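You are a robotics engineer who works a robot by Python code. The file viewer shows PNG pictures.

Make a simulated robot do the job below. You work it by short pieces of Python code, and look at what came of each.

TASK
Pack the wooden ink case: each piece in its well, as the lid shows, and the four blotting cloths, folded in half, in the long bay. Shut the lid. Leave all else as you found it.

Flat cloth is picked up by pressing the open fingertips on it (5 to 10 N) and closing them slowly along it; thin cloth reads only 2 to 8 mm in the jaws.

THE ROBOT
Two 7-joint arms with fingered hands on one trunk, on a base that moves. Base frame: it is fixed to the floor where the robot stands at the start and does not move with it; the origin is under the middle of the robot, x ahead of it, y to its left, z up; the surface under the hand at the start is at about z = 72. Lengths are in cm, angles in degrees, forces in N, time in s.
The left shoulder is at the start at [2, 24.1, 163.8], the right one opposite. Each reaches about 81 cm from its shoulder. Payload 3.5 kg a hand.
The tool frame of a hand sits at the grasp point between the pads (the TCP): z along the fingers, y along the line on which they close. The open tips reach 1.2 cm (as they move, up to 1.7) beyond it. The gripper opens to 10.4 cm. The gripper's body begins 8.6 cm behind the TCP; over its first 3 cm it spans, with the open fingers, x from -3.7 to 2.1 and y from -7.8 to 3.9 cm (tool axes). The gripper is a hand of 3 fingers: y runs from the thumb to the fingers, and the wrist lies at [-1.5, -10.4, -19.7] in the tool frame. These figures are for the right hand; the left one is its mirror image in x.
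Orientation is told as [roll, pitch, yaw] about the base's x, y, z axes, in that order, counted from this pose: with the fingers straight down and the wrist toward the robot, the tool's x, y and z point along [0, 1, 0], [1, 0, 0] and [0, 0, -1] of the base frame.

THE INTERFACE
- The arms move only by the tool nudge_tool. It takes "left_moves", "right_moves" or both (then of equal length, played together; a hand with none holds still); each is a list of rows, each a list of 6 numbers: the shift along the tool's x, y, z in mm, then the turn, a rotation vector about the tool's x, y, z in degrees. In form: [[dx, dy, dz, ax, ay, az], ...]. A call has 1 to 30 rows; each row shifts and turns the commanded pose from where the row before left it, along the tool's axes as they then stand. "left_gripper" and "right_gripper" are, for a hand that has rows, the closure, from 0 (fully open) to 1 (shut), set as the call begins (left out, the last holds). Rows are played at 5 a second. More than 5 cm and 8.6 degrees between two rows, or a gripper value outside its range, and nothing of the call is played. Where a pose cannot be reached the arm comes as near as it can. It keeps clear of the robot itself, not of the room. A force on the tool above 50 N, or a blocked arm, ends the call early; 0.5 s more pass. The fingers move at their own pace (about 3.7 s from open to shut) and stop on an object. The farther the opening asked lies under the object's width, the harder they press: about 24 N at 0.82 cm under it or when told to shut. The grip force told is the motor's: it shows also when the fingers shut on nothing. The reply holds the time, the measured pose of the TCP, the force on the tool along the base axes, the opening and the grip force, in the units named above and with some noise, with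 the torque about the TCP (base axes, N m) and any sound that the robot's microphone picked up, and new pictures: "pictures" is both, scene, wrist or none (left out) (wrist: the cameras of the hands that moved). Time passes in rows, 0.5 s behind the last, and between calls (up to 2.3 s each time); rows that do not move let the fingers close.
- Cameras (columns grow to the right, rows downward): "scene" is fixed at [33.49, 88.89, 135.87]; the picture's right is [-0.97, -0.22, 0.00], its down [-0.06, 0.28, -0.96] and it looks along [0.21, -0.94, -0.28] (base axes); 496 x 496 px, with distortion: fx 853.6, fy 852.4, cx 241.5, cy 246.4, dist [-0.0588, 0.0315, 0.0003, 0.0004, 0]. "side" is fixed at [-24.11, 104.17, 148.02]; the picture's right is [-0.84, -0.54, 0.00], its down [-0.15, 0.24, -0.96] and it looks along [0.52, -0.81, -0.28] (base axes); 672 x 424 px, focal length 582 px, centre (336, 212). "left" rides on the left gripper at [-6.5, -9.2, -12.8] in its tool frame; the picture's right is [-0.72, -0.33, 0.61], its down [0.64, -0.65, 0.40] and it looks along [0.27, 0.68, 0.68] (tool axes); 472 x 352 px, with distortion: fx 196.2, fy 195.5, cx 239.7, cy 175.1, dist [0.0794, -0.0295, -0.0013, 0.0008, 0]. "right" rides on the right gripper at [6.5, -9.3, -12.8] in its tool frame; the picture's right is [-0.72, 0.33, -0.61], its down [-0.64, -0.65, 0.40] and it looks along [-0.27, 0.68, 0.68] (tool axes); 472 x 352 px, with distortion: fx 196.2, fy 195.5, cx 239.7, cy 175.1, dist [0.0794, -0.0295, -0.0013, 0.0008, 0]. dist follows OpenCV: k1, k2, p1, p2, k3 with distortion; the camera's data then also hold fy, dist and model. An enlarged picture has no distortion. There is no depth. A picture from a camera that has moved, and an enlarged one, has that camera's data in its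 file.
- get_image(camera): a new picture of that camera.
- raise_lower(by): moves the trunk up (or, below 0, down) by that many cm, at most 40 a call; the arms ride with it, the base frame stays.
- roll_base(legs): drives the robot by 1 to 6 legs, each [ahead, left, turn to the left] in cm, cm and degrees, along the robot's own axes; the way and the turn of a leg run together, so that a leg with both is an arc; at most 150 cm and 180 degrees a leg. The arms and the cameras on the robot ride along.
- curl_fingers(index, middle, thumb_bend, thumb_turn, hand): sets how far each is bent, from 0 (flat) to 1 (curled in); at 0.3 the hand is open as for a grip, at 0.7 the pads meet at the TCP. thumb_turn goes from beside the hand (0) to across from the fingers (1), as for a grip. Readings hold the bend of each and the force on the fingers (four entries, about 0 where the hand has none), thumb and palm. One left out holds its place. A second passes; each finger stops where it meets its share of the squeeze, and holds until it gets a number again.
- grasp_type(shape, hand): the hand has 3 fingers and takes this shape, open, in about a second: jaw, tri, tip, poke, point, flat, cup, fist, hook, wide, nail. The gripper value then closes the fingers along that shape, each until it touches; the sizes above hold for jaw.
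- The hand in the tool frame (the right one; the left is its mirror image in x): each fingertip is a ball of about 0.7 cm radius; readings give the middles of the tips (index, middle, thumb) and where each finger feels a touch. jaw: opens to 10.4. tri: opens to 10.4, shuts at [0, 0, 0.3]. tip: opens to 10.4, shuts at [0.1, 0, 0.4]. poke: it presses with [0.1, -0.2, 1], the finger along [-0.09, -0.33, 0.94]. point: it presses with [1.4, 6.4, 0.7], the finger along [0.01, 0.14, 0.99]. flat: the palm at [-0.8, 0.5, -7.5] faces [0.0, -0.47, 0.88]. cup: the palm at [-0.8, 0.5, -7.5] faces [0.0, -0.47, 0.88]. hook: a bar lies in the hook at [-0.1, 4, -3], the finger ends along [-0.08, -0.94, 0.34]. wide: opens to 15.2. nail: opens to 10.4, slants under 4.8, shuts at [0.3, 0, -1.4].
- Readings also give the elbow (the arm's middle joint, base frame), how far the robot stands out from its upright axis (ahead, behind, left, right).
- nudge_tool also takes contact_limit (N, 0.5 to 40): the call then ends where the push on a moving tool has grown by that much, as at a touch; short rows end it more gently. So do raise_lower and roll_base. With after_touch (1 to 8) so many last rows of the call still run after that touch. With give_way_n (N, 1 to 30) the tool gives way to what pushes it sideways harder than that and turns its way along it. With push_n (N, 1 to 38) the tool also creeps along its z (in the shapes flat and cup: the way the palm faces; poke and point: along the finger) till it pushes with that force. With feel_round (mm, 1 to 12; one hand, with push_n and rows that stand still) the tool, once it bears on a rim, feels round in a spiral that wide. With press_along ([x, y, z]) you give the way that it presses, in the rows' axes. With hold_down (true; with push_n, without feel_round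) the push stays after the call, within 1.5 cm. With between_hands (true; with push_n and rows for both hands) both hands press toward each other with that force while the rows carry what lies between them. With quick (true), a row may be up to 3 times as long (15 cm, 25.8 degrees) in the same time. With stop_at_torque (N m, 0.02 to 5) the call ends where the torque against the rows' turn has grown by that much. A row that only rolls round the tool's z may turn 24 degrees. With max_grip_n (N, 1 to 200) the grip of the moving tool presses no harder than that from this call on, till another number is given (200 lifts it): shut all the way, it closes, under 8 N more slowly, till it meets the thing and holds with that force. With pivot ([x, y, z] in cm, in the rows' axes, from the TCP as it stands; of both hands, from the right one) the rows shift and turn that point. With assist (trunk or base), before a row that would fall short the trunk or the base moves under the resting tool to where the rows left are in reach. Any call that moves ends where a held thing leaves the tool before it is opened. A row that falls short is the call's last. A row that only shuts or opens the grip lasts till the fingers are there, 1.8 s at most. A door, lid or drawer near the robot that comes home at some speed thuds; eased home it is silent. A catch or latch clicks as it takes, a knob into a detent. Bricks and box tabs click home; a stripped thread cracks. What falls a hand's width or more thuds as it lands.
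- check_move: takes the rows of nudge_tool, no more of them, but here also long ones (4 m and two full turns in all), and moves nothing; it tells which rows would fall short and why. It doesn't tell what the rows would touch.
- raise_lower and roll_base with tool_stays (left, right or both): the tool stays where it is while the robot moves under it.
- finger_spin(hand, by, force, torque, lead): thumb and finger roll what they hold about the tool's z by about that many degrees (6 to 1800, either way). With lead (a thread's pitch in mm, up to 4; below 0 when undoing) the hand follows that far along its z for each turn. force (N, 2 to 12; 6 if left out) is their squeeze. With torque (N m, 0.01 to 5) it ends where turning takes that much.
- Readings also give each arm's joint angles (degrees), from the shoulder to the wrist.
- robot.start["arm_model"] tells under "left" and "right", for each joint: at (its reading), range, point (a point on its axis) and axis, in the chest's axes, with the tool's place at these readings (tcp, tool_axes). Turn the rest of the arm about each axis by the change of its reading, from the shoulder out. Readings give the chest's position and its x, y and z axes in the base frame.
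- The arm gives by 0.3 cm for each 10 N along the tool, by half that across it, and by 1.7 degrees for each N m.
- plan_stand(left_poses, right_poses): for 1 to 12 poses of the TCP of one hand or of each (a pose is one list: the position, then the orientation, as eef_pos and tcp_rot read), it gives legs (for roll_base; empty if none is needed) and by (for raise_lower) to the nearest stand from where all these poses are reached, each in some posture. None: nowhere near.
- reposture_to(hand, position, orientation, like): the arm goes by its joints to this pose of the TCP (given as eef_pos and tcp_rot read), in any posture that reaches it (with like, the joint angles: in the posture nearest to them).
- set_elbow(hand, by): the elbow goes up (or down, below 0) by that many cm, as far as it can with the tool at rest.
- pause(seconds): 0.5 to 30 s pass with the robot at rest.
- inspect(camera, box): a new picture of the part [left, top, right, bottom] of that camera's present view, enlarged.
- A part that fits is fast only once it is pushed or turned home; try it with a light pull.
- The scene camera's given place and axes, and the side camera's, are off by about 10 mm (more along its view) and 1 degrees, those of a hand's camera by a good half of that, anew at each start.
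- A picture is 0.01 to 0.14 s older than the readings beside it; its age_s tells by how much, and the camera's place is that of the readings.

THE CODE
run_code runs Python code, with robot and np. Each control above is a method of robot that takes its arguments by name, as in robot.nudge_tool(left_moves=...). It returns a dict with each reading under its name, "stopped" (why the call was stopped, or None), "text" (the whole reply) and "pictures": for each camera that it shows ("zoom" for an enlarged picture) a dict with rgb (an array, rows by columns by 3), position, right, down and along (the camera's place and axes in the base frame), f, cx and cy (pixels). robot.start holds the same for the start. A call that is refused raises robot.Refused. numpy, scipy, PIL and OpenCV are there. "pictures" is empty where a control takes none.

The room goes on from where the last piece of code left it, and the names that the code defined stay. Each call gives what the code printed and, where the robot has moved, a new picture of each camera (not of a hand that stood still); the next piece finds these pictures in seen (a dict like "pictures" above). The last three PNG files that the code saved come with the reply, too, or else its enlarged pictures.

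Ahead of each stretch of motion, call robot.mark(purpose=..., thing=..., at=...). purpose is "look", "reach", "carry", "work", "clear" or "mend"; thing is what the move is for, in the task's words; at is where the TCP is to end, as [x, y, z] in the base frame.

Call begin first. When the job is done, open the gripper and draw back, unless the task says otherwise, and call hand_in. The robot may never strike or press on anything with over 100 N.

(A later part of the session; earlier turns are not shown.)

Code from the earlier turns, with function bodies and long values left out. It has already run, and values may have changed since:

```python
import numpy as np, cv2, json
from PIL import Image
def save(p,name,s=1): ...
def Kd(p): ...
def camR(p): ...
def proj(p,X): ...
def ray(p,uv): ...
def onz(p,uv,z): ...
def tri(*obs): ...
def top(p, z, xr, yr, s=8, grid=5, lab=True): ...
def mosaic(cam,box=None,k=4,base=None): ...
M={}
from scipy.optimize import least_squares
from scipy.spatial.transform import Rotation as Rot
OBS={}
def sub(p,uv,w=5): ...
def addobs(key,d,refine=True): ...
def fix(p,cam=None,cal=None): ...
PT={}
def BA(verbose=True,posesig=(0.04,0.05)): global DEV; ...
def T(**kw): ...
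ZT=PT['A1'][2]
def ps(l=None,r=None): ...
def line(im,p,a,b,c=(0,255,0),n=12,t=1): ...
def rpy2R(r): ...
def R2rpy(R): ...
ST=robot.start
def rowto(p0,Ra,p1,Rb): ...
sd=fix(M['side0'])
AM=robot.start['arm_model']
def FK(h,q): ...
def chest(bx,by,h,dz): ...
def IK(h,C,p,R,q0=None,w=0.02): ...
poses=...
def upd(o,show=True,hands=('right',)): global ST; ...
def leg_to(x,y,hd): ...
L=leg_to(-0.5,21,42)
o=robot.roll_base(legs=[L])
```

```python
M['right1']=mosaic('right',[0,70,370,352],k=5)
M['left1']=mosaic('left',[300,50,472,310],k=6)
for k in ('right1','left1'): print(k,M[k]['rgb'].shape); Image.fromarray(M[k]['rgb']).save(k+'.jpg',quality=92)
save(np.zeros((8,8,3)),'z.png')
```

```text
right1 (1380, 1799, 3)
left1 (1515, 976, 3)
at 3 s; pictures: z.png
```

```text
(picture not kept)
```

View /workdir/runs/start0/right1.jpg

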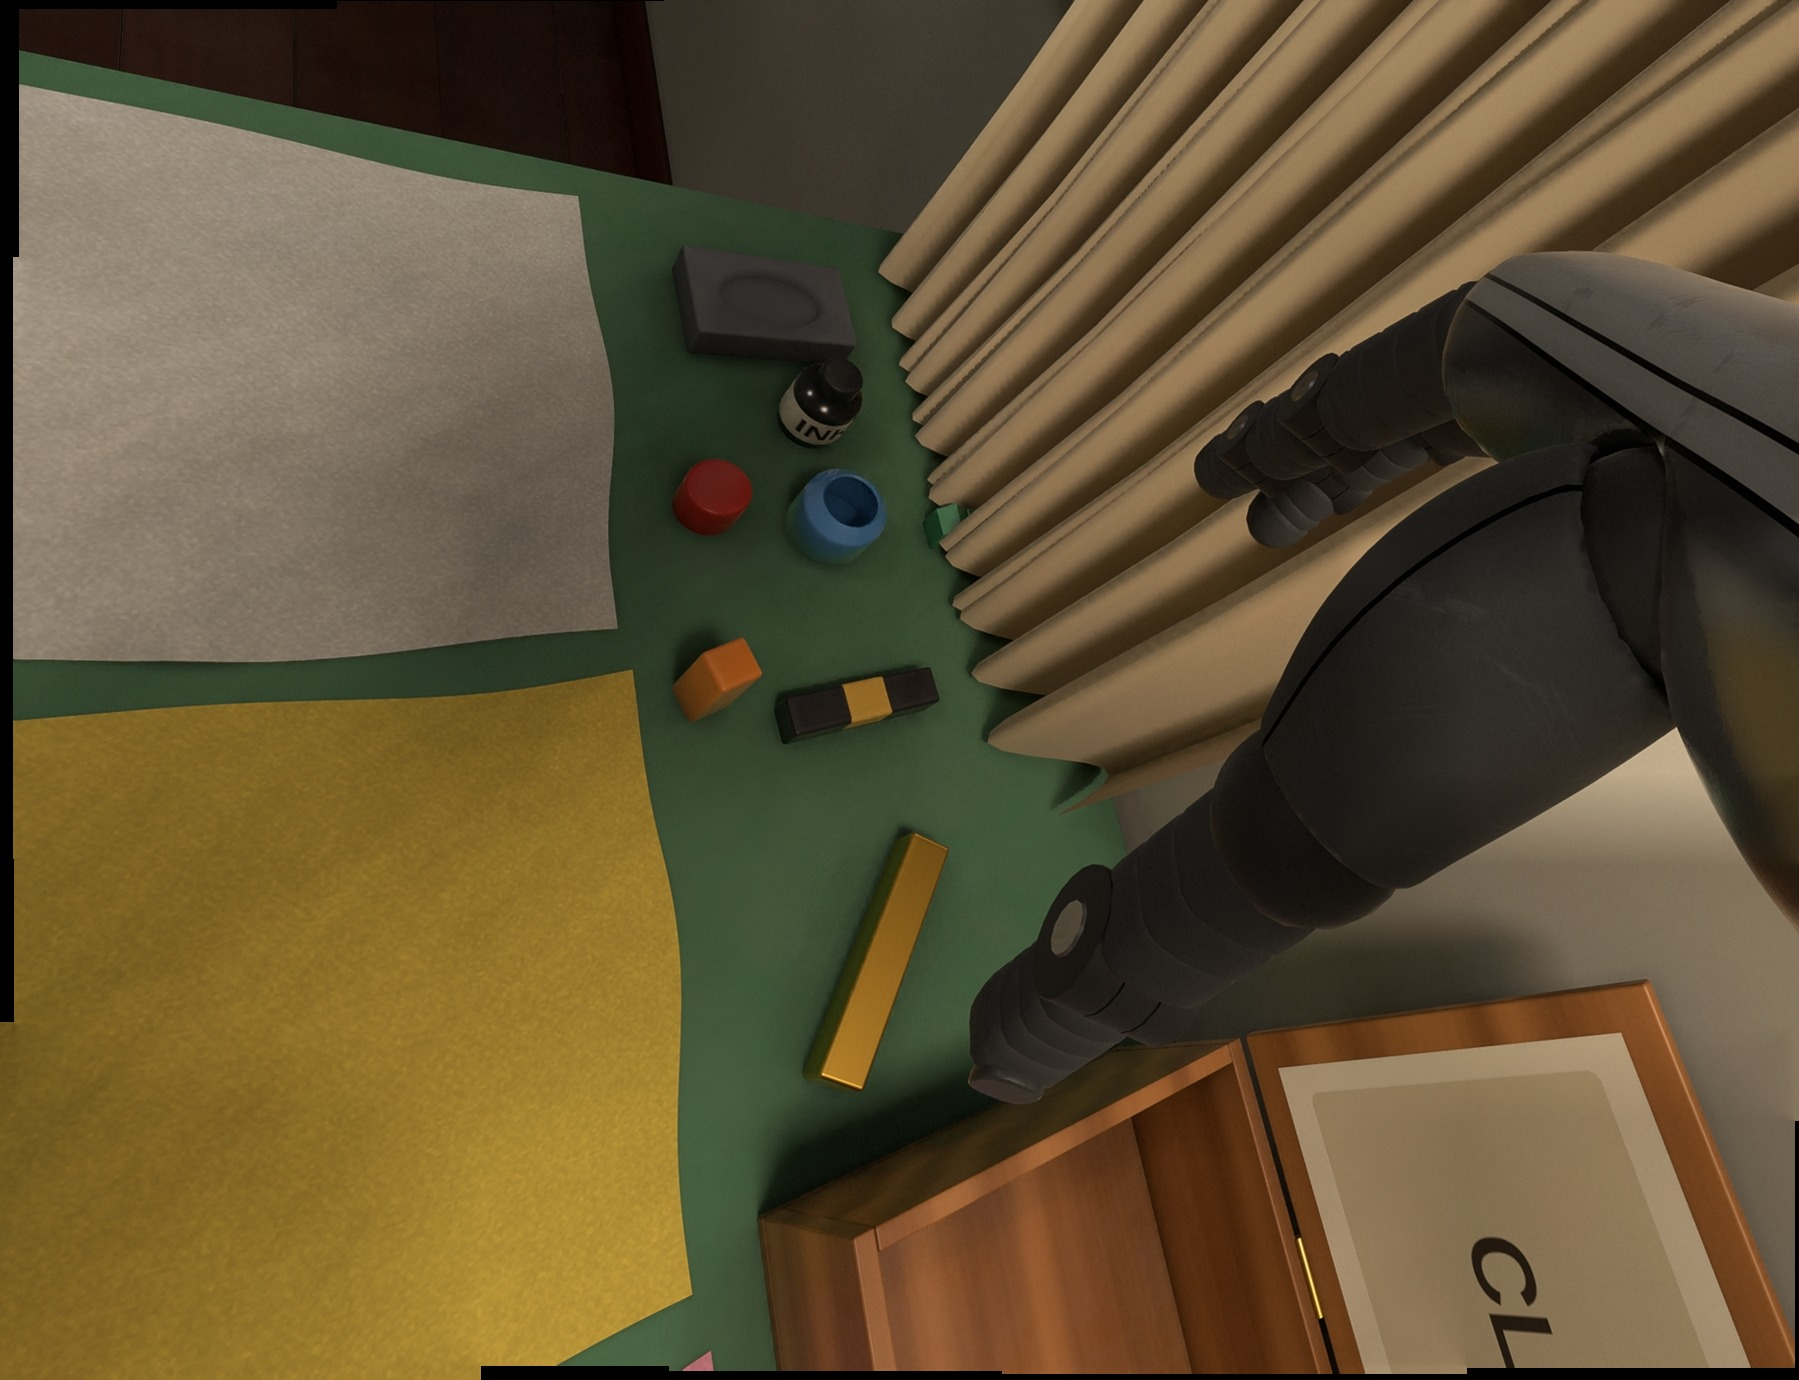

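View /workdir/runs/start0/left1.jpg

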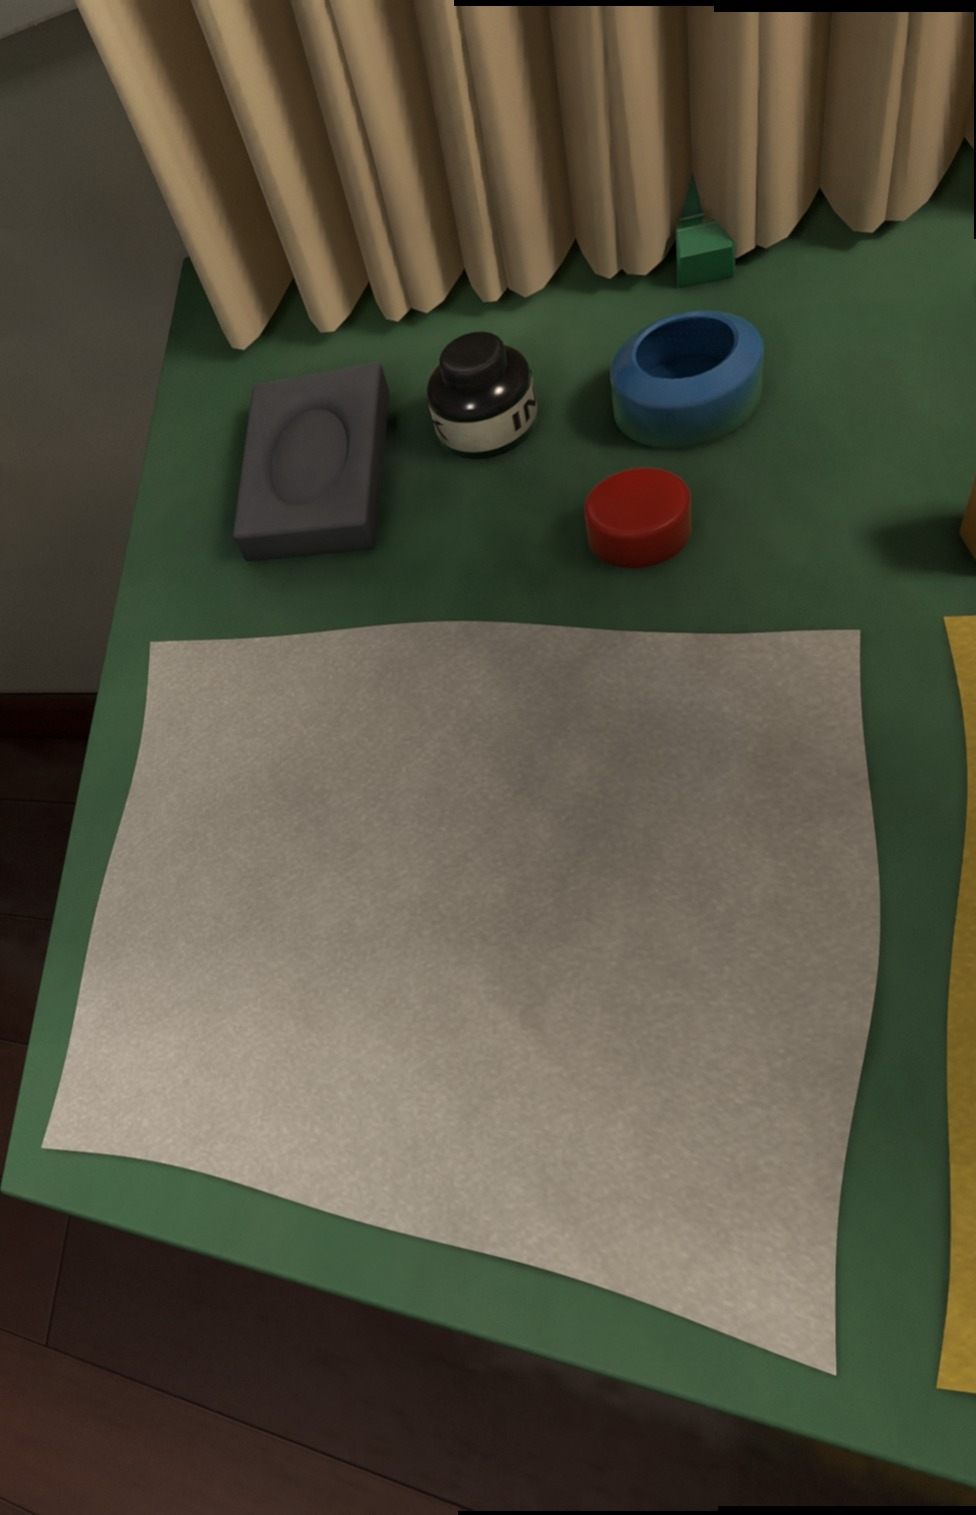

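```python
addobs('right1',dict(P1=(1621,1033),P4=(1278,1068),yelFR=(692,1294),pinkFL=(711,1351),yelFL=(632,670),whiFR=(618,628),whiFL=(578,196)))
addobs('left1',dict(whiFL=(150,642),whiFR=(860,630),yelFL=(944,617)))
addobs('left0',dict(whiFR=(375,1177),yelFL=(393,1157),whiFL=(144,1294)))
s=BA()
for n in ['A1','A3','B1','D3','whiFL','whiFR','yelFL']: print(n,PT[n])
save(top(fix(M['right1']),74.3,(48,76),(16,68),24,grid=2),'a.png')
save(top(fix(M['left1']),74.3,(48,76),(36,68),24,grid=2),'b.png')
z=robot.inspect(camera='left',box=[408,72,440,104])['pictures']['zoom'];z['cam']='left';M['gl']=z
z=robot.inspect(camera='right',box=[176,160,208,192])['pictures']['zoom'];z['cam']='right';M['gr']=z
save(np.hstack([M['gl']['rgb'],M['gr']['rgb']]),'c.png',1.5)
```

```text
left0 24 rms 0.15 [] [-0.   -0.    0.01  0.01 -0.01 -0.  ]
left1 3 rms 0.11 [] [ 0.01  0.   -0.   -0.01  0.01  0.  ]
right0 33 rms 0.15 [] [-0.    0.   -0.   -0.   -0.   -0.01]
right1 7 rms 0.14 [] [ 0.   -0.   -0.    0.    0.    0.01]
scene0 35 rms 0.21 [] []
side0 30 rms 0.42 [] []
left [0.12 0.08 0.65 0.3  0.02 0.01] +- [0.21 0.21 0.26 0.14 0.12 0.12]
right [ 0.   -0.07 -0.53  0.08  0.18  0.39] +- [0.22 0.2  0.28 0.13 0.14 0.12]
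scene [ 0.18  0.12 -0.13 -0.6   0.3   0.27] +- [0.34 0.27 0.33 0.05 0.16 0.1 ]
side [ 0.3  -0.59 -0.66 -0.46 -0.15 -0.17] +- [0.33 0.31 0.36 0.08 0.16 0.1 ]
tray z, table z [79.75 71.94] [0.34 0.36] A1 sd [0.36 0.27 0.34]
A1 [ 65.52 -14.82  79.75]
A3 [ 55.87 -20.17  79.75]
B1 [ 53.88 -14.15  79.75]
D3 [ 50.18 -36.52  79.76]
whiFL [50.89 67.68 71.94]
whiFR [49.   42.67 71.94]
yelFL [49.3  40.6  71.93]
at 3 s; pictures: a.png, b.png, c.png
```

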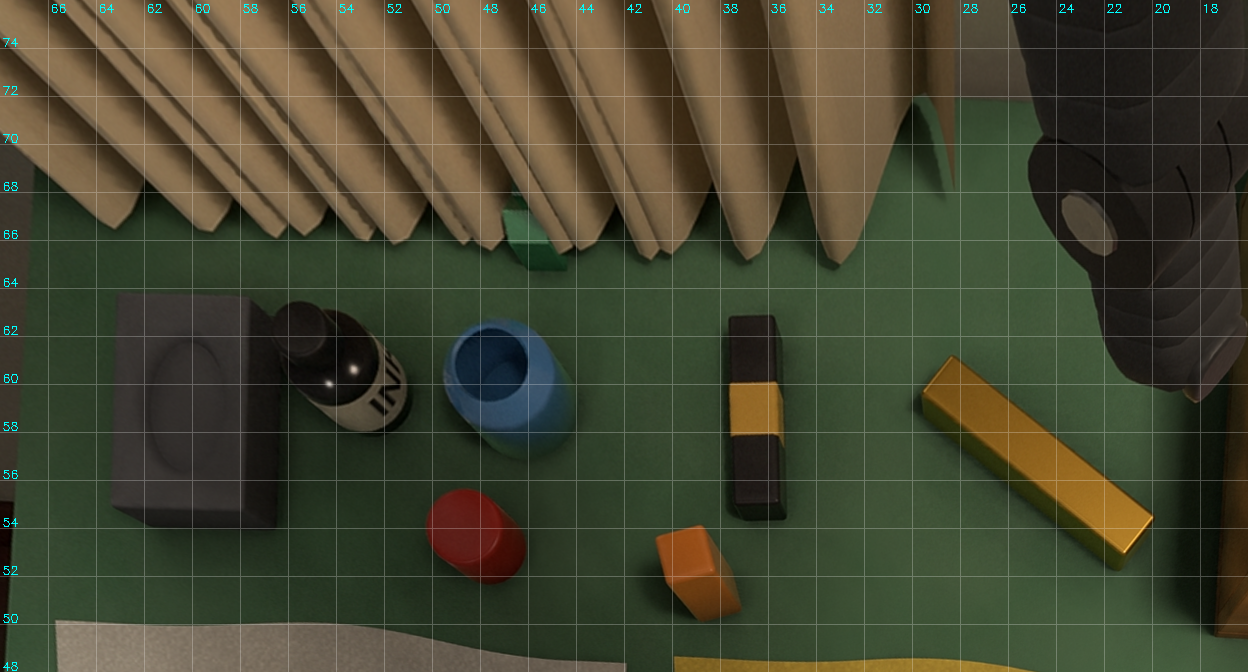

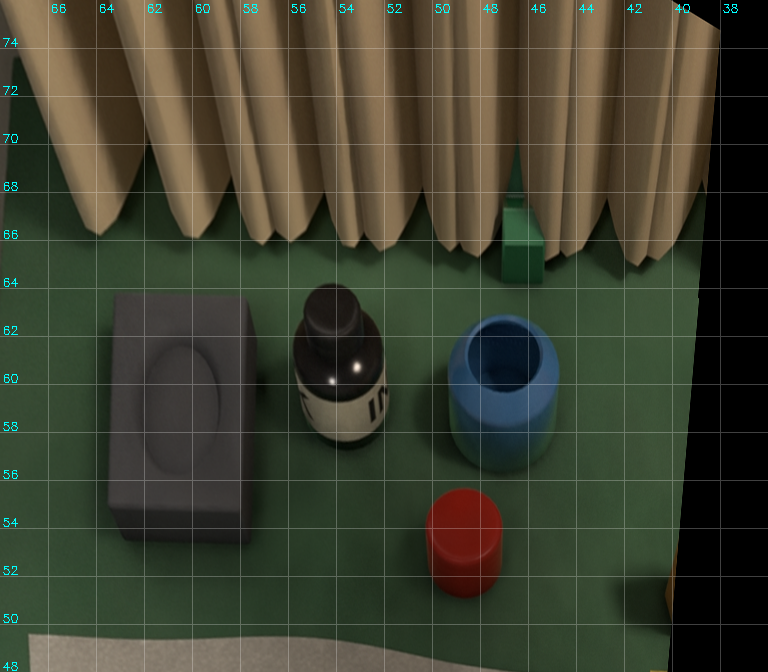

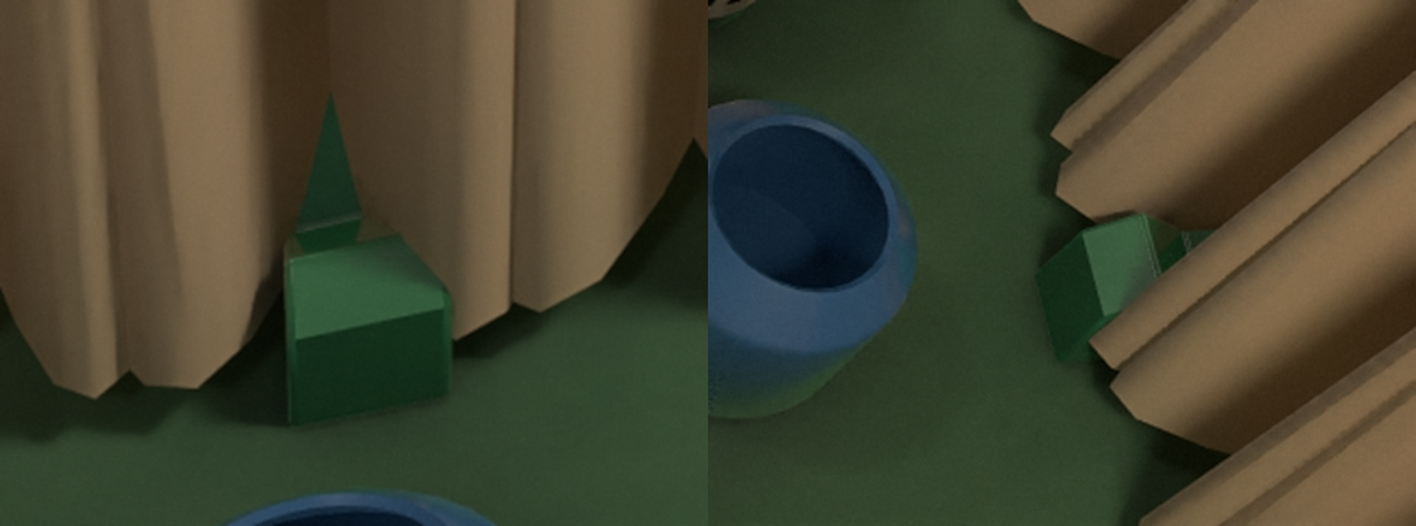

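```python
robot.mark(purpose='reach',thing='gold paperweight bar',at=[47.8,28.7,89])
o=robot.raise_lower(by=-19);upd(o,hands=('left','right'));print(o['chest position'],o['chest axes'])
if not o['stopped']:
    o=robot.raise_lower(by=-26,tool_stays='both');upd(o,hands=('left','right'));print(o['chest position'],o['chest axes'],o['trunk travel left (down, up)'],o['stands out'])
```

```text
t 5.7 stopped None
left [23.38, 58.23, 94.68] [-0.1, 0.0, 42.4] F [0.2, -0.2, 0.1] T [0.02, 0.01, 0.04] w 10.37 g 0.0 elbow [-11.8, 43.2, 114.9] q [4.2, 2.5, -23.6, 92.8, -12.3, -61.3, 27.3]
right [47.84, 28.67, 89.01] [0.1, 0.0, 42.4] F [-0.1, 0.3, 0.2] T [-0.06, -0.02, -0.01] w 10.37 g 0.0 elbow [23.0, 0.2, 115.4] q [-2.3, 14.2, -8.2, 86.9, 7.6, -45.4, 10.1]
[-0.31, 20.98, 144.85] [[0.7392, 0.6734, -0.0132], [-0.6734, 0.7392, -0.0001], [0.0097, 0.0089, 0.9999]]
t 9.7 stopped None
left [23.4, 58.25, 94.69] [-0.1, -0.1, 42.3] F [-0.4, -0.7, 0.0] T [0.07, -0.06, 0.04] w 10.37 g 0.0 elbow [-3.1, 47.3, 93.3] q [20.9, -2.9, -23.2, 130.6, -11.9, -110.0, 16.6]
right [47.86, 28.7, 89.07] [0.1, 0.0, 42.4] F [-0.3, 0.4, -0.4] T [-0.06, -0.1, -0.06] w 10.37 g 0.1 elbow [28.9, 0.4, 93.6] q [5.1, 21.1, -1.2, 133.7, 15.7, -92.7, 15.2]
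[2.46, 23.48, 122.05] [[0.7342, 0.6689, -0.1162], [-0.6734, 0.7392, 0.0], [0.0859, 0.0783, 0.9932]] [-31.4, 44.0] [51.0, 24.0, 30.0, 41.0]
at 10 s; pictures: scene, right, left, side
```

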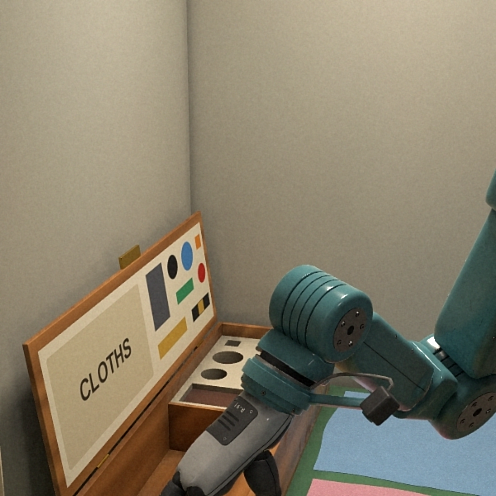

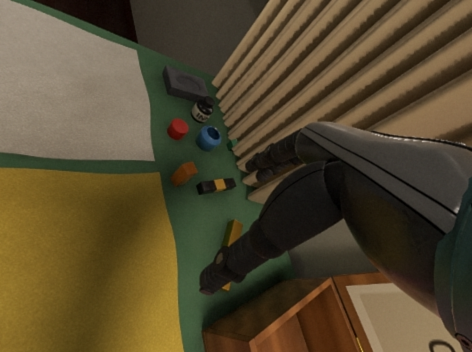

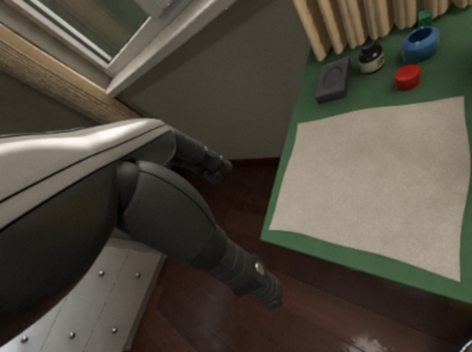

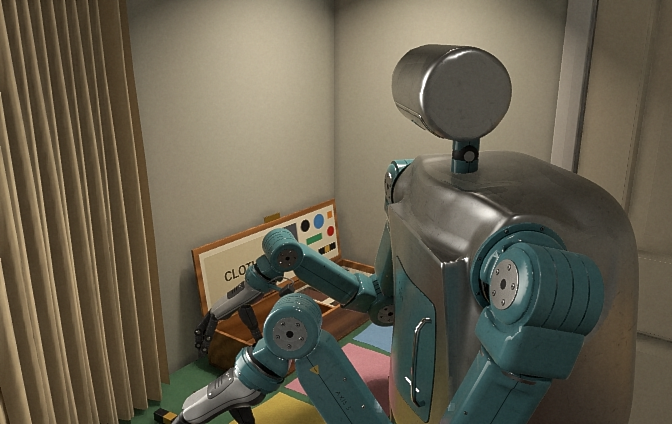

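```python
M['right2']=mosaic('right',[100,40,400,352],k=4)
M['left2']=mosaic('left',[260,0,472,300],k=4)
for k in ('right2','left2'): print(k,M[k]['rgb'].shape); Image.fromarray(M[k]['rgb']).save(k+'.jpg',quality=92)
def autoobs(key,names,w=5,tol=4.0):
    p=fix(M[key]);out={}
    g=cv2.cvtColor(p['rgb'],cv2.COLOR_RGB2GRAY).astype(np.float32)
    for n in names:
        uv=proj(p,PT[n])
        if not(12<uv[0]<g.shape[1]-12 and 12<uv[1]<g.shape[0]-12): continue
        c=np.array([[uv]],np.float32);cv2.cornerSubPix(g,c,(w,w),(-1,-1),(3,40,0.01));c=c[0,0].astype(float)
        d=np.linalg.norm(c-uv)
        if 1e-3<d<tol: OBS[(key,n)]=c
        out[n]=(uv.round(0).tolist(),(c-uv).round(1).tolist())
    return out
print(autoobs('right2',['whiFL','whiFR','yelFL','yelFR','P4']))
print(autoobs('left2',['whiFL','whiFR']))
save(np.zeros((8,8,3)),'z.png')
```

```text
right2 (1208, 1159, 3)
left2 (1161, 811, 3)
{'whiFL': ([145.0, 44.0], [-0.0, -1.2]), 'whiFR': ([206.0, 469.0], [0.7, -0.3]), 'yelFL': ([223.0, 513.0], [0.5, -0.2]), 'P4': ([949.0, 956.0], [2.0, -0.6])}
{'whiFL': ([153.0, 469.0], [-1.2, -1.6]), 'whiFR': ([772.0, 373.0], [-1.0, -1.3])}
at 10 s; pictures: z.png
```

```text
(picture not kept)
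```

View /workdir/runs/start0/right2.jpg

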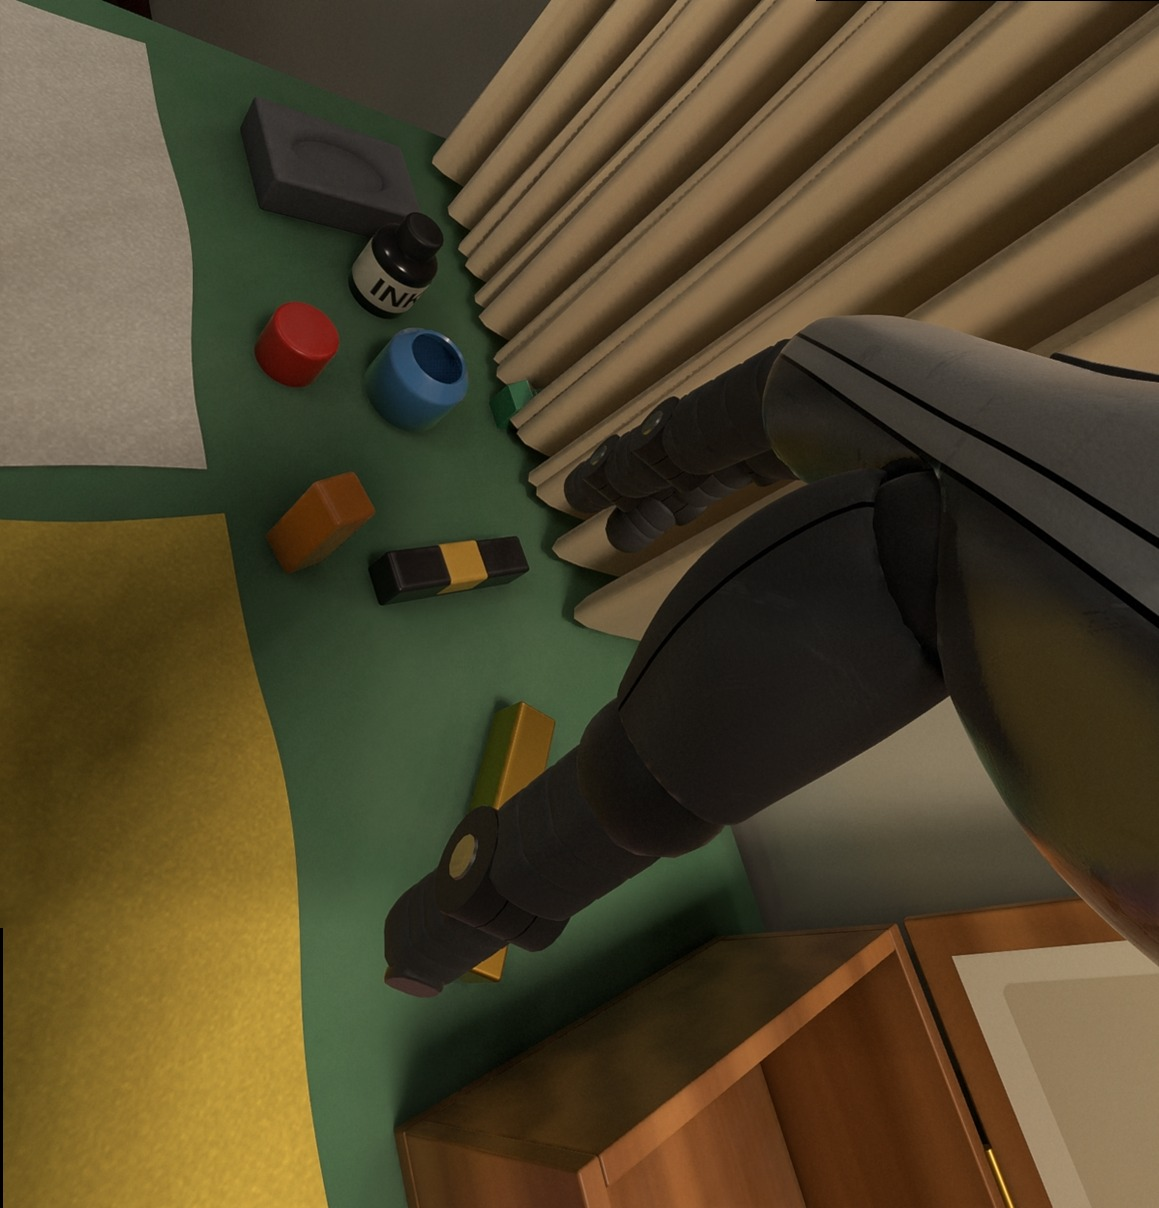

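View /workdir/runs/start0/left2.jpg

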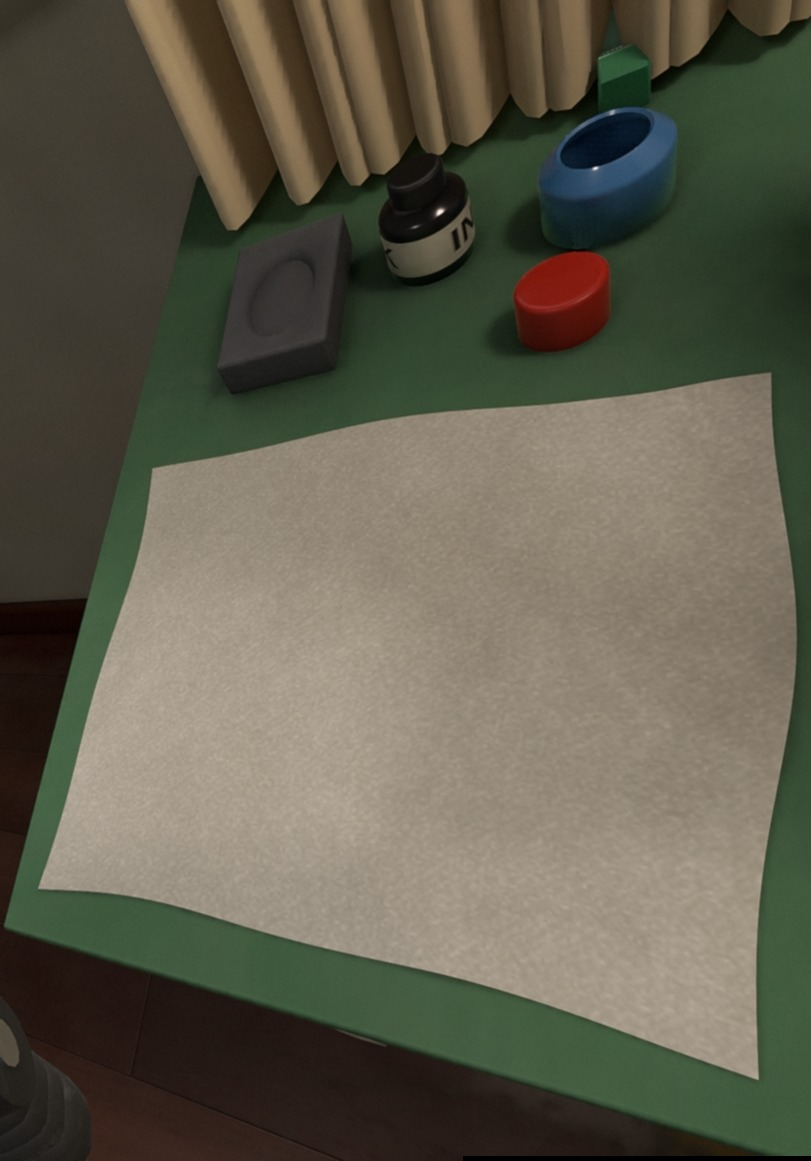

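```python
s=BA()
from scipy.ndimage import map_coordinates, gaussian_filter
def Rz(a): return Rot.from_euler('z',a,degrees=True).as_matrix()
def boxpts(dims):
    a,b,c=np.array(dims)/2
    return np.array([[x,y,z] for x in(-a,a) for y in(-b,b) for z in(-c,c)])
def silhouette(p,P,n=80):
    """points along the convex outline of the 3D points P, as (i,j,t) and image normals"""
    uv=proj(p,P);h=cv2.convexHull(uv.astype(np.float32),returnPoints=False)[:,0]
    c=uv.mean(0);out=[];per=sum(np.linalg.norm(uv[a]-uv[b]) for a,b in zip(h,np.roll(h,-1)))
    for a,b in zip(h,np.roll(h,-1)):
        d=uv[b]-uv[a];L=np.linalg.norm(d)
        if L<1e-6: continue
        nn=np.array([d[1],-d[0]])/L
        if nn@(uv[a]-c)<0: nn=-nn
        k=max(1,int(round(L/per*n)))
        for t in (np.arange(k)+.5)/k*(0.8 if k>2 else 1)+(0.1 if k>2 else 0): out.append((a,b,t,nn))
    return out
def lab(p):
    if 'lab' not in p: p['lab']=gaussian_filter(cv2.cvtColor(np.ascontiguousarray(p['rgb']),cv2.COLOR_RGB2LAB).astype(np.float32)*[0.6,1,1],(0.9,0.9,0))
    return p['lab']
def edge_search(L,uv,nn,w):
    s=np.arange(-w,w+.01,.5);pts=uv[None]+s[:,None]*nn[None]
    if pts.min()<2 or pts[:,0].max()>L.shape[1]-3 or pts[:,1].max()>L.shape[0]-3: return None
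    v=np.stack([map_coordinates(L[...,c],[pts[:,1],pts[:,0]],order=1) for c in range(3)],1)
    g=np.linalg.norm(v[2:]-v[:-2],axis=1);g2=g*np.exp(-0.5*(s[1:-1]/w)**2);i=int(np.argmax(g2))
    if i in(0,len(g)-1) or g[i]<1.2: return None
    d=(g[i-1]-g[i+1])/(2*(g[i-1]-2*g[i]+g[i+1])-1e-9)
    return s[i+1]+np.clip(d,-1,1)*.5
def fitsil(model,x0,keys,sig,ws=(8,5,3,3),skip=None,verbose=True):
    x0=np.array(x0,float);x=x0.copy();ps=[]
    for k in keys: lab(M[k]);ps.append(fix(M[k]))
    for w in ws:
        data=[]
        for k,p in zip(keys,ps):
            P=model(x);rows=[]
            for a,b,t,nn in silhouette(p,P):
                uv=proj(p,P[a]*(1-t)+P[b]*t)
                if skip and skip(k,uv,P[a]*(1-t)+P[b]*t): continue
                e=edge_search(p['lab'],uv,nn,w)
                if e is not None: rows.append((a,b,t,*nn,*(uv+e*nn)))
            data.append(np.array(rows))
        def f(x):
            P=model(x);r=[]
            for p,d in zip(ps,data):
                if len(d)==0: continue
                a=d[:,0].astype(int);b=d[:,1].astype(int);t=d[:,2:3]
                r.append(((proj(p,P[a]*(1-t)+P[b]*t)-d[:,5:7])*d[:,3:5]).sum(1))
            return np.concatenate(r+[(x-x0)/np.array(sig)])
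        s=least_squares(f,x,loss='cauchy',f_scale=0.8);x=s.x
    if verbose: print(x.round(2),'n',[len(d) for d in data],'med',np.median(abs(s.fun)).round(2))
    return x
def overlay(key,P,pad=40,s=2,col=(255,0,255)):
    p=fix(M[key]);uv=proj(p,P);l,t=np.maximum(uv.min(0)-pad,0).astype(int);r_,b=(uv.max(0)+pad).astype(int)
    im=np.ascontiguousarray(p['rgb'][t:b,l:r_])
    if im.size==0: return np.zeros((10,10,3),np.uint8)
    im=cv2.resize(im,None,fx=s,fy=s,interpolation=cv2.INTER_CUBIC)
    im=(255*(im/255.)**0.7).astype(np.uint8)
    h=cv2.convexHull((((uv-[l,t]+.5)*s-.5)*16).astype(np.int32));cv2.polylines(im,[h],True,col,1,cv2.LINE_AA,4)
    return im
def sheet(rows,name):
    rows=[np.hstack([np.pad(i,((0,max(j.shape[0] for j in r)-i.shape[0]),(0,4),(0,0))) for i in r]) for r in rows]
    W=max(r.shape[1] for r in rows);save(np.vstack([np.pad(r,((0,4),(0,W-r.shape[1]),(0,0))) for r in rows]),name)
Z0=float(PT['whiFR'][2])-0.1;print('table',Z0)
def boxm(x): return boxpts(x[3:6])@Rz(x[2]).T+[x[0],x[1],Z0+x[5]/2]
def cylpts(prof,n=36):
    th=np.arange(n)/n*2*np.pi
    return np.concatenate([np.stack([r*np.cos(th),r*np.sin(th),np.full(n,z)],1) for r,z in prof])
PC={}
sg=[.5,.5,5,.3,.3,.5]
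PC['gold']=fitsil(boxm,[57.05,24.7,51.8,11,2.1,2.1],['right1','side0','left0'],sg)
PC['stick']=fitsil(boxm,[59,36.7,2,8,1.95,2],['right1','right2'],sg)
PC['seal']=fitsil(boxm,[52.1,38.9,15,2,2,4.6],['right1','right2'],sg)
PC['stone']=fitsil(boxm,[59.3,60.5,-2,9,5.6,2.4],['right1','right2','left1','left2'],sg)
sheet([[overlay(k,boxm(PC['gold']),20,1.5) for k in ['right1','side0','left0']],[overlay(k,boxm(PC[n]),20) for n in('stick','seal') for k in ['right1','right2']],[overlay(k,boxm(PC['stone']),20,1.5) for k in ['right1','right2','left1','left2']]],'a.png')
```

```text
left0 24 rms 0.16 [] [-0.01 -0.    0.01  0.01 -0.02 -0.  ]
left1 3 rms 0.14 [] [ 0.   -0.   -0.    0.01  0.    0.  ]
left2 2 rms 0.28 [] [ 0.01  0.01 -0.   -0.01  0.01  0.  ]
right0 33 rms 0.15 [] [-0.    0.   -0.   -0.   -0.01 -0.02]
right1 7 rms 0.16 [] [ 0.01 -0.   -0.01  0.01  0.01  0.  ]
right2 4 rms 0.18 [] [-0.01 -0.    0.   -0.01  0.    0.02]
scene0 35 rms 0.21 [] []
side0 30 rms 0.42 [] []
left [0.14 0.17 0.54 0.29 0.02 0.02] +- [0.21 0.18 0.23 0.13 0.12 0.12]
right [-0.06 -0.05 -0.66  0.08  0.17  0.41] +- [0.2  0.19 0.24 0.12 0.12 0.11]
scene [ 0.32  0.06  0.02 -0.61  0.32  0.26] +- [0.28 0.27 0.26 0.05 0.16 0.09]
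side [ 0.39 -0.63 -0.48 -0.46 -0.14 -0.17] +- [0.31 0.31 0.26 0.08 0.16 0.09]
tray z, table z [79.9 72.1] [0.29 0.3 ] A1 sd [0.24 0.26 0.29]
table 72.00008494360144
[57.04 24.67 51.36 10.9   1.87  2.19] n [79, 78, 80] med 0.43
[59.03 36.68  1.63  7.86  1.93  1.95] n [77, 80] med 0.39
[51.79 38.72 14.39  1.86  1.92  5.19] n [80, 81] med 0.27
[59.17 60.54 -1.78  8.89  5.5   2.37] n [75, 71, 79, 79] med 0.34
at 10 s; pictures: a.png
```

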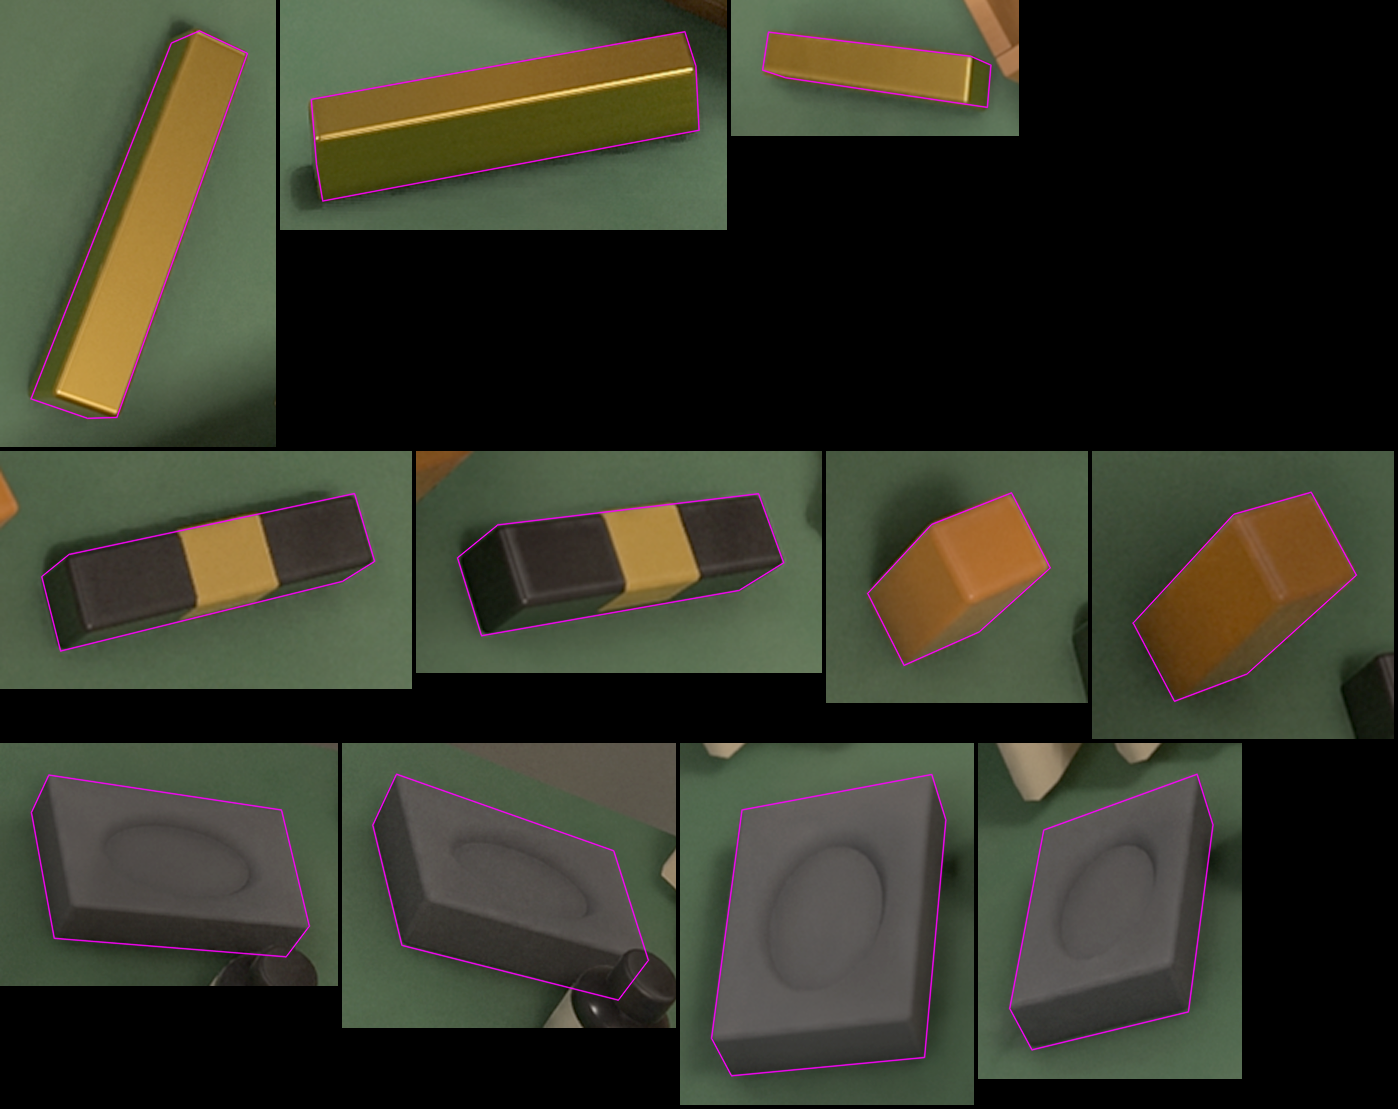

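```python
redm=lambda x: cylpts([(x[2],0),(x[2],x[3])])+[x[0],x[1],Z0]
PC['red']=fitsil(redm,[54.1,48.7,1.58,2.4],['right1','right2','left1','left2'],[.5,.5,.2,.4])
bluem=lambda x: cylpts([(x[2]-.15,0),(x[2],x[3]*.5),(x[2],x[3]),(x[4],x[5])])+[x[0],x[1],Z0]
PC['blue']=fitsil(bluem,[60.1,47.2,2.27,2.5,1.75,3.5],['right1','right2','left1','left2'],[.5,.5,.2,.4,.2,.4])
botm=lambda x: cylpts([(x[2],0),(x[2],x[3]),(x[4],x[5])])+[x[0],x[1],Z0]
PC['bottle']=fitsil(botm,[60.5,53.9,1.8,3.4,1.05,5.5],['right1','right2','left1','left2'],[.5,.5,.2,.4,.2,.4])
ks=['right1','right2','left1','left2']
sheet([[overlay(k,m_(PC[n]),15,2) for k in ks] for n,m_ in (('red',redm),('blue',bluem),('bottle',botm))],'a.png')
def wells():
    global ZT,WL,CY
    ZT=float(PT['A1'][2]);WL={}
    for n,c in dict(stone='A',gold='B',green='C',stick='D',seal='E').items():
        WL[n]=np.mean([PT[c+str(i)] for i in range(1,5)],0)
    d=(PT['B1']-PT['D2'])+(PT['B4']-PT['D3'])
    d=(PT['B1']-PT['B2'])+(PT['B4']-PT['B3'])+(PT['D1']-PT['D2'])+(PT['D4']-PT['D3'])+(PT['C1']-PT['C2'])+(PT['C4']-PT['C3'])
    CY=float(np.degrees(np.arctan2(-d[0],d[1])))
    cm=lambda x: cylpts([(x[2],0)],48)+[x[0],x[1],ZT]
    off=PT['A1']-[65.49,-14.77,ZT]
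    for n,x in dict(bottle=[62.85,-24.4,1.98],blue=[62.2,-30.7,2.43],red=[57,-35.4,1.73]).items():
        x=fitsil(cm,np.array(x)+[off[0],off[1],0],['right0','scene0'],[.3,.3,.2]);WL[n]=np.array([x[0],x[1],ZT])
    print(CY,WL)
wells()
from scipy.spatial.transform import Slerp
def pose(h='right'): return np.array(ST[h+'_eef_pos'],float),rpy2R(ST[h+'_tcp_rot'])
def asR(r): return np.array(r) if np.shape(r)==(3,3) else rpy2R(r)
def dense(start,wps,blend=4.0):
    P=[start[0]]+[np.array(w[0],float) for w in wps];Rs=[start[1]]+[asR(w[1]) for w in wps]
    Ls=[max(np.linalg.norm(P[i+1]-P[i]),0.5*np.degrees(Rot.from_matrix(Rs[i].T@Rs[i+1]).magnitude()),1e-4) for i in range(len(P)-1)]
    S_=np.concatenate([[0],np.cumsum(Ls)]);s=np.linspace(0,S_[-1],600)
    pos=np.stack([np.interp(s,S_,np.array(P)[:,i]) for i in range(3)],1)
    for i in range(1,len(P)-1):
        b=min(blend,Ls[i-1]/2,Ls[i]/2);a=P[i]+(P[i-1]-P[i])*b/Ls[i-1];c=P[i]+(P[i+1]-P[i])*b/Ls[i]
        k=abs(s-S_[i])<b;t=((s[k]-S_[i]+b)/(2*b))[:,None];pos[k]=(1-t)**2*a+2*t*(1-t)*P[i]+t*t*c
    sl=Slerp(S_,Rot.from_matrix(Rs))
    return (lambda u:(np.array([np.interp(u*S_[-1],s,pos[:,i]) for i in range(3)]),sl(min(u,1)*S_[-1]).as_matrix())),S_[-1]
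def ease(n):
    v=np.minimum(1,np.minimum(np.arange(n)+.8,n-np.arange(n)-.4)/2.5);return np.concatenate([[0],np.cumsum(v)/v.sum()])
def nrows(L,step):
    n=1
    while np.diff(ease(n)).max()*L>step: n+=1
    return n
def mkrows(h,wps,step=3.5,n=None,blend=4.0,start=None,lin=False):
    f,L=dense(start or pose(h),wps,blend)
    if lin: n=n or max(1,int(np.ceil(L/step)));us=np.linspace(0,1,n+1)
    else: n=n or nrows(L,step);us=ease(n)
    Ps=[f(u) for u in us]
    return [[float(v) for v in rowto(*Ps[i],*Ps[i+1])] for i in range(n)]
def chk(h,wps,**k):
    rows=mkrows(h,wps,**k)
    if len(rows)>30: rows=mkrows(h,wps,n=30,start=k.get('start'))
    t=robot.check_move(**{h+'_moves':rows})['text'];print(len(rows),t);return t
def go(h,wps,grip=None,step=3.5,n=None,blend=4.0,hold=0,lin=False,show=True,**kw):
    rows=mkrows(h,wps,step,n,blend,lin=lin)+[[0.]*6]*hold
    while rows:
        a={h+'_moves':rows[:30]};rows=rows[30:]
        if grip is not None: a[h+'_gripper']=float(grip)
        o=robot.nudge_tool(**a,**kw);upd(o,False)
        if o['stopped']: break
    upd(o,show,(h,))
    if show and (o['stopped'] or 'short' in o['text'] or 'sound' in o['text']): print(o['text'])
    return o
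def W(w): return 1-w/10.4
g=PC['gold']
chk('right',[([g[0]-1,g[1]+1.5,84],[0,0,-20]),([g[0],g[1],79],[0,0,g[2]-90]),([g[0],g[1],73.8],[0,0,g[2]-90])])
chk('right',[([50,10,90],[0,0,0]),(WL['gold']+[0,0,8],[0,0,CY]),(WL['gold']+[0,0,1.5],[0,0,CY])])
```

```text
[53.89 48.6   1.59  2.48] n [88, 81, 80, 80] med 0.41
[59.91 46.94  2.3   3.01  1.53  3.72] n [80, 75, 70, 73] med 0.74
[60.55 53.75  1.8   3.41  1.    5.4 ] n [72, 78, 75, 72] med 0.55
[ 62.59 -24.27   1.98] n [88, 76] med 0.1
[ 61.92 -30.55   2.43] n [89, 78] med 0.09
[ 56.72 -35.27   1.73] n [94, 78] med 0.07
-3.4111204267276025 {'stone': array([ 60.49, -17.42,  79.89]), 'gold': array([ 52.12, -19.65,  79.9 ]), 'green': array([ 56.89, -27.25,  79.89]), 'stick': array([ 51.37, -32.34,  79.9 ]), 'seal': array([ 62.38, -36.1 ,  79.89]), 'bottle': array([ 62.59, -24.27,  79.9 ]), 'blue': array([ 61.92, -30.55,  79.9 ]), 'red': array([ 56.72, -35.27,  79.9 ])}
16 every row is in reach
right fingertips at the last pose, as now bent (base frame): [[62.0, 21.4, 73.4], [61.0, 20.1, 73.3], [52.5, 28.3, 73.5]]
19 right hand would fall short: row 6 (row 6: joint 4 at its end (1 is at the shoulder); short by 1.0 cm and 2.0 degrees; another posture of the arm reaches the last pose; with assist the robot looks for a place from which the rows are in reach)
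right fingertips at the last pose, as now bent (base frame): [[57.9, -19.5, 81.0], [57.9, -21.2, 80.9], [46.2, -19.3, 81.1]]
at 10 s; pictures: scene, side, a.png
```

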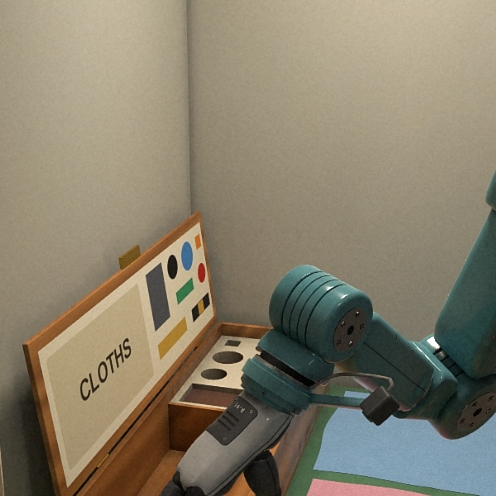

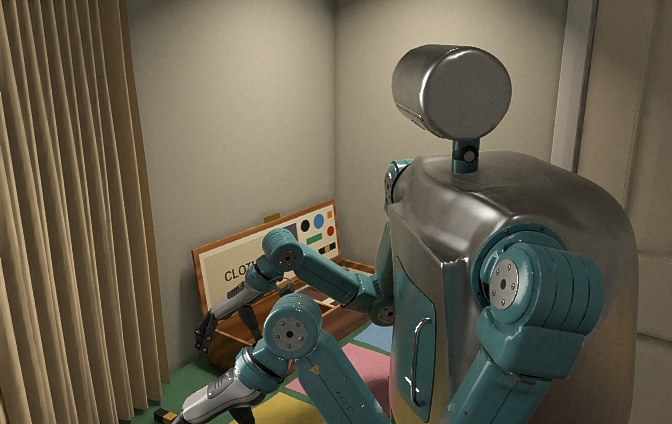

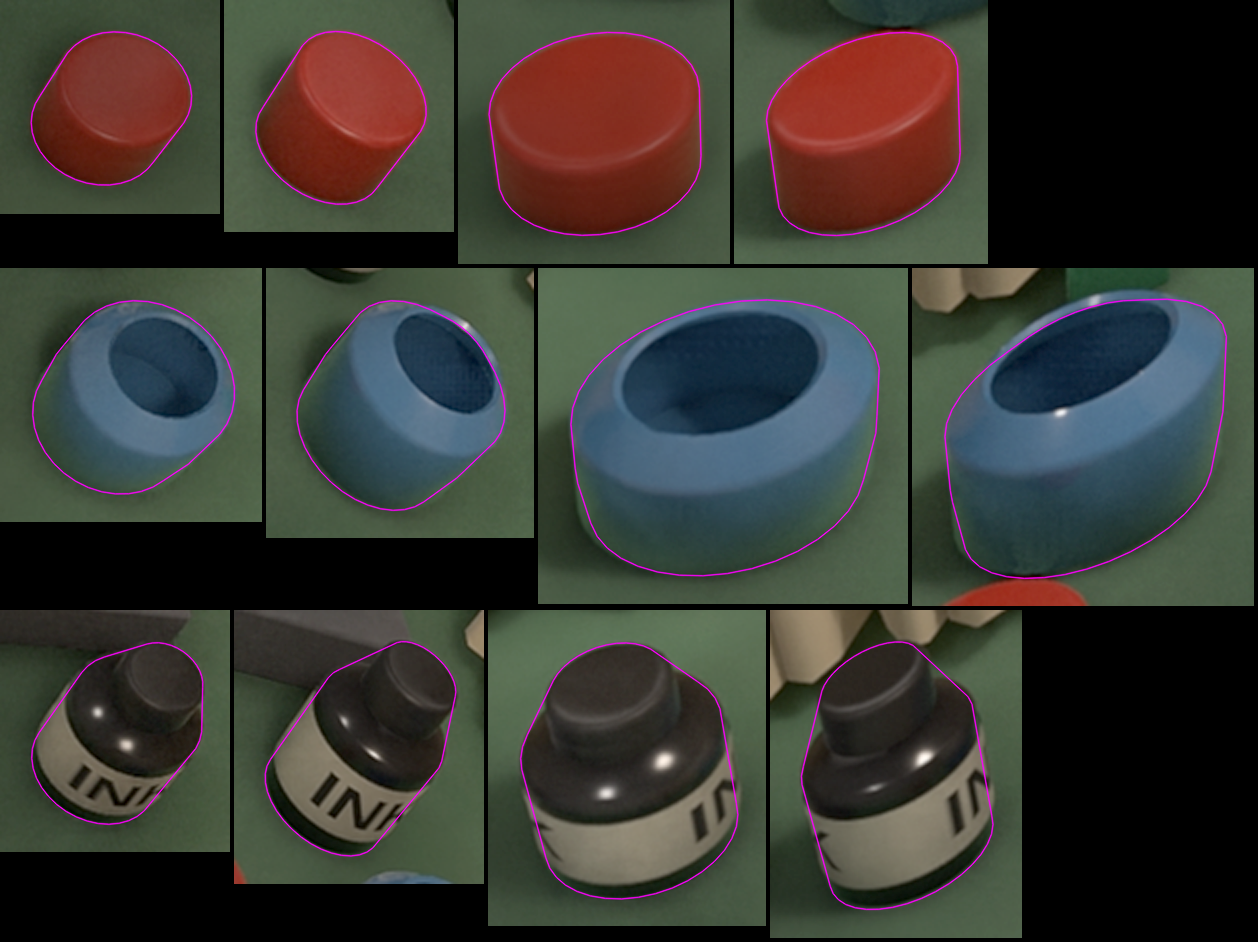

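```python
g=PC['gold'];yaw=g[2]-90
robot.mark(purpose='reach',thing='gold paperweight bar',at=[g[0],g[1],74.3])
o=go('right',[([g[0]-1,g[1]+1,84],[0,0,yaw+18]),([g[0],g[1],77.5],[0,0,yaw])],grip=W(4.0))
print(o['right_fingertips'],o['right_bend'],o['chest position'])
```

```text
t 12.9 stopped None
right [57.03, 24.58, 77.39] [-0.2, 0.0, -38.8] F [-0.1, 0.1, 0.0] T [-0.03, 0.0, 0.0] w 4.05 g 0.1 elbow [28.2, 10.7, 92.8] q [17.5, 5.4, -2.1, 94.2, -31.3, -98.2, 75.9]
[[0.62, 2.74, 0.39], [-1.11, 2.8, 0.39], [-0.02, -2.86, 0.31]] [0.55, 0.55, 0.55, 1.0] [2.45, 23.48, 121.99]
at 13 s; pictures: scene, right, side
```

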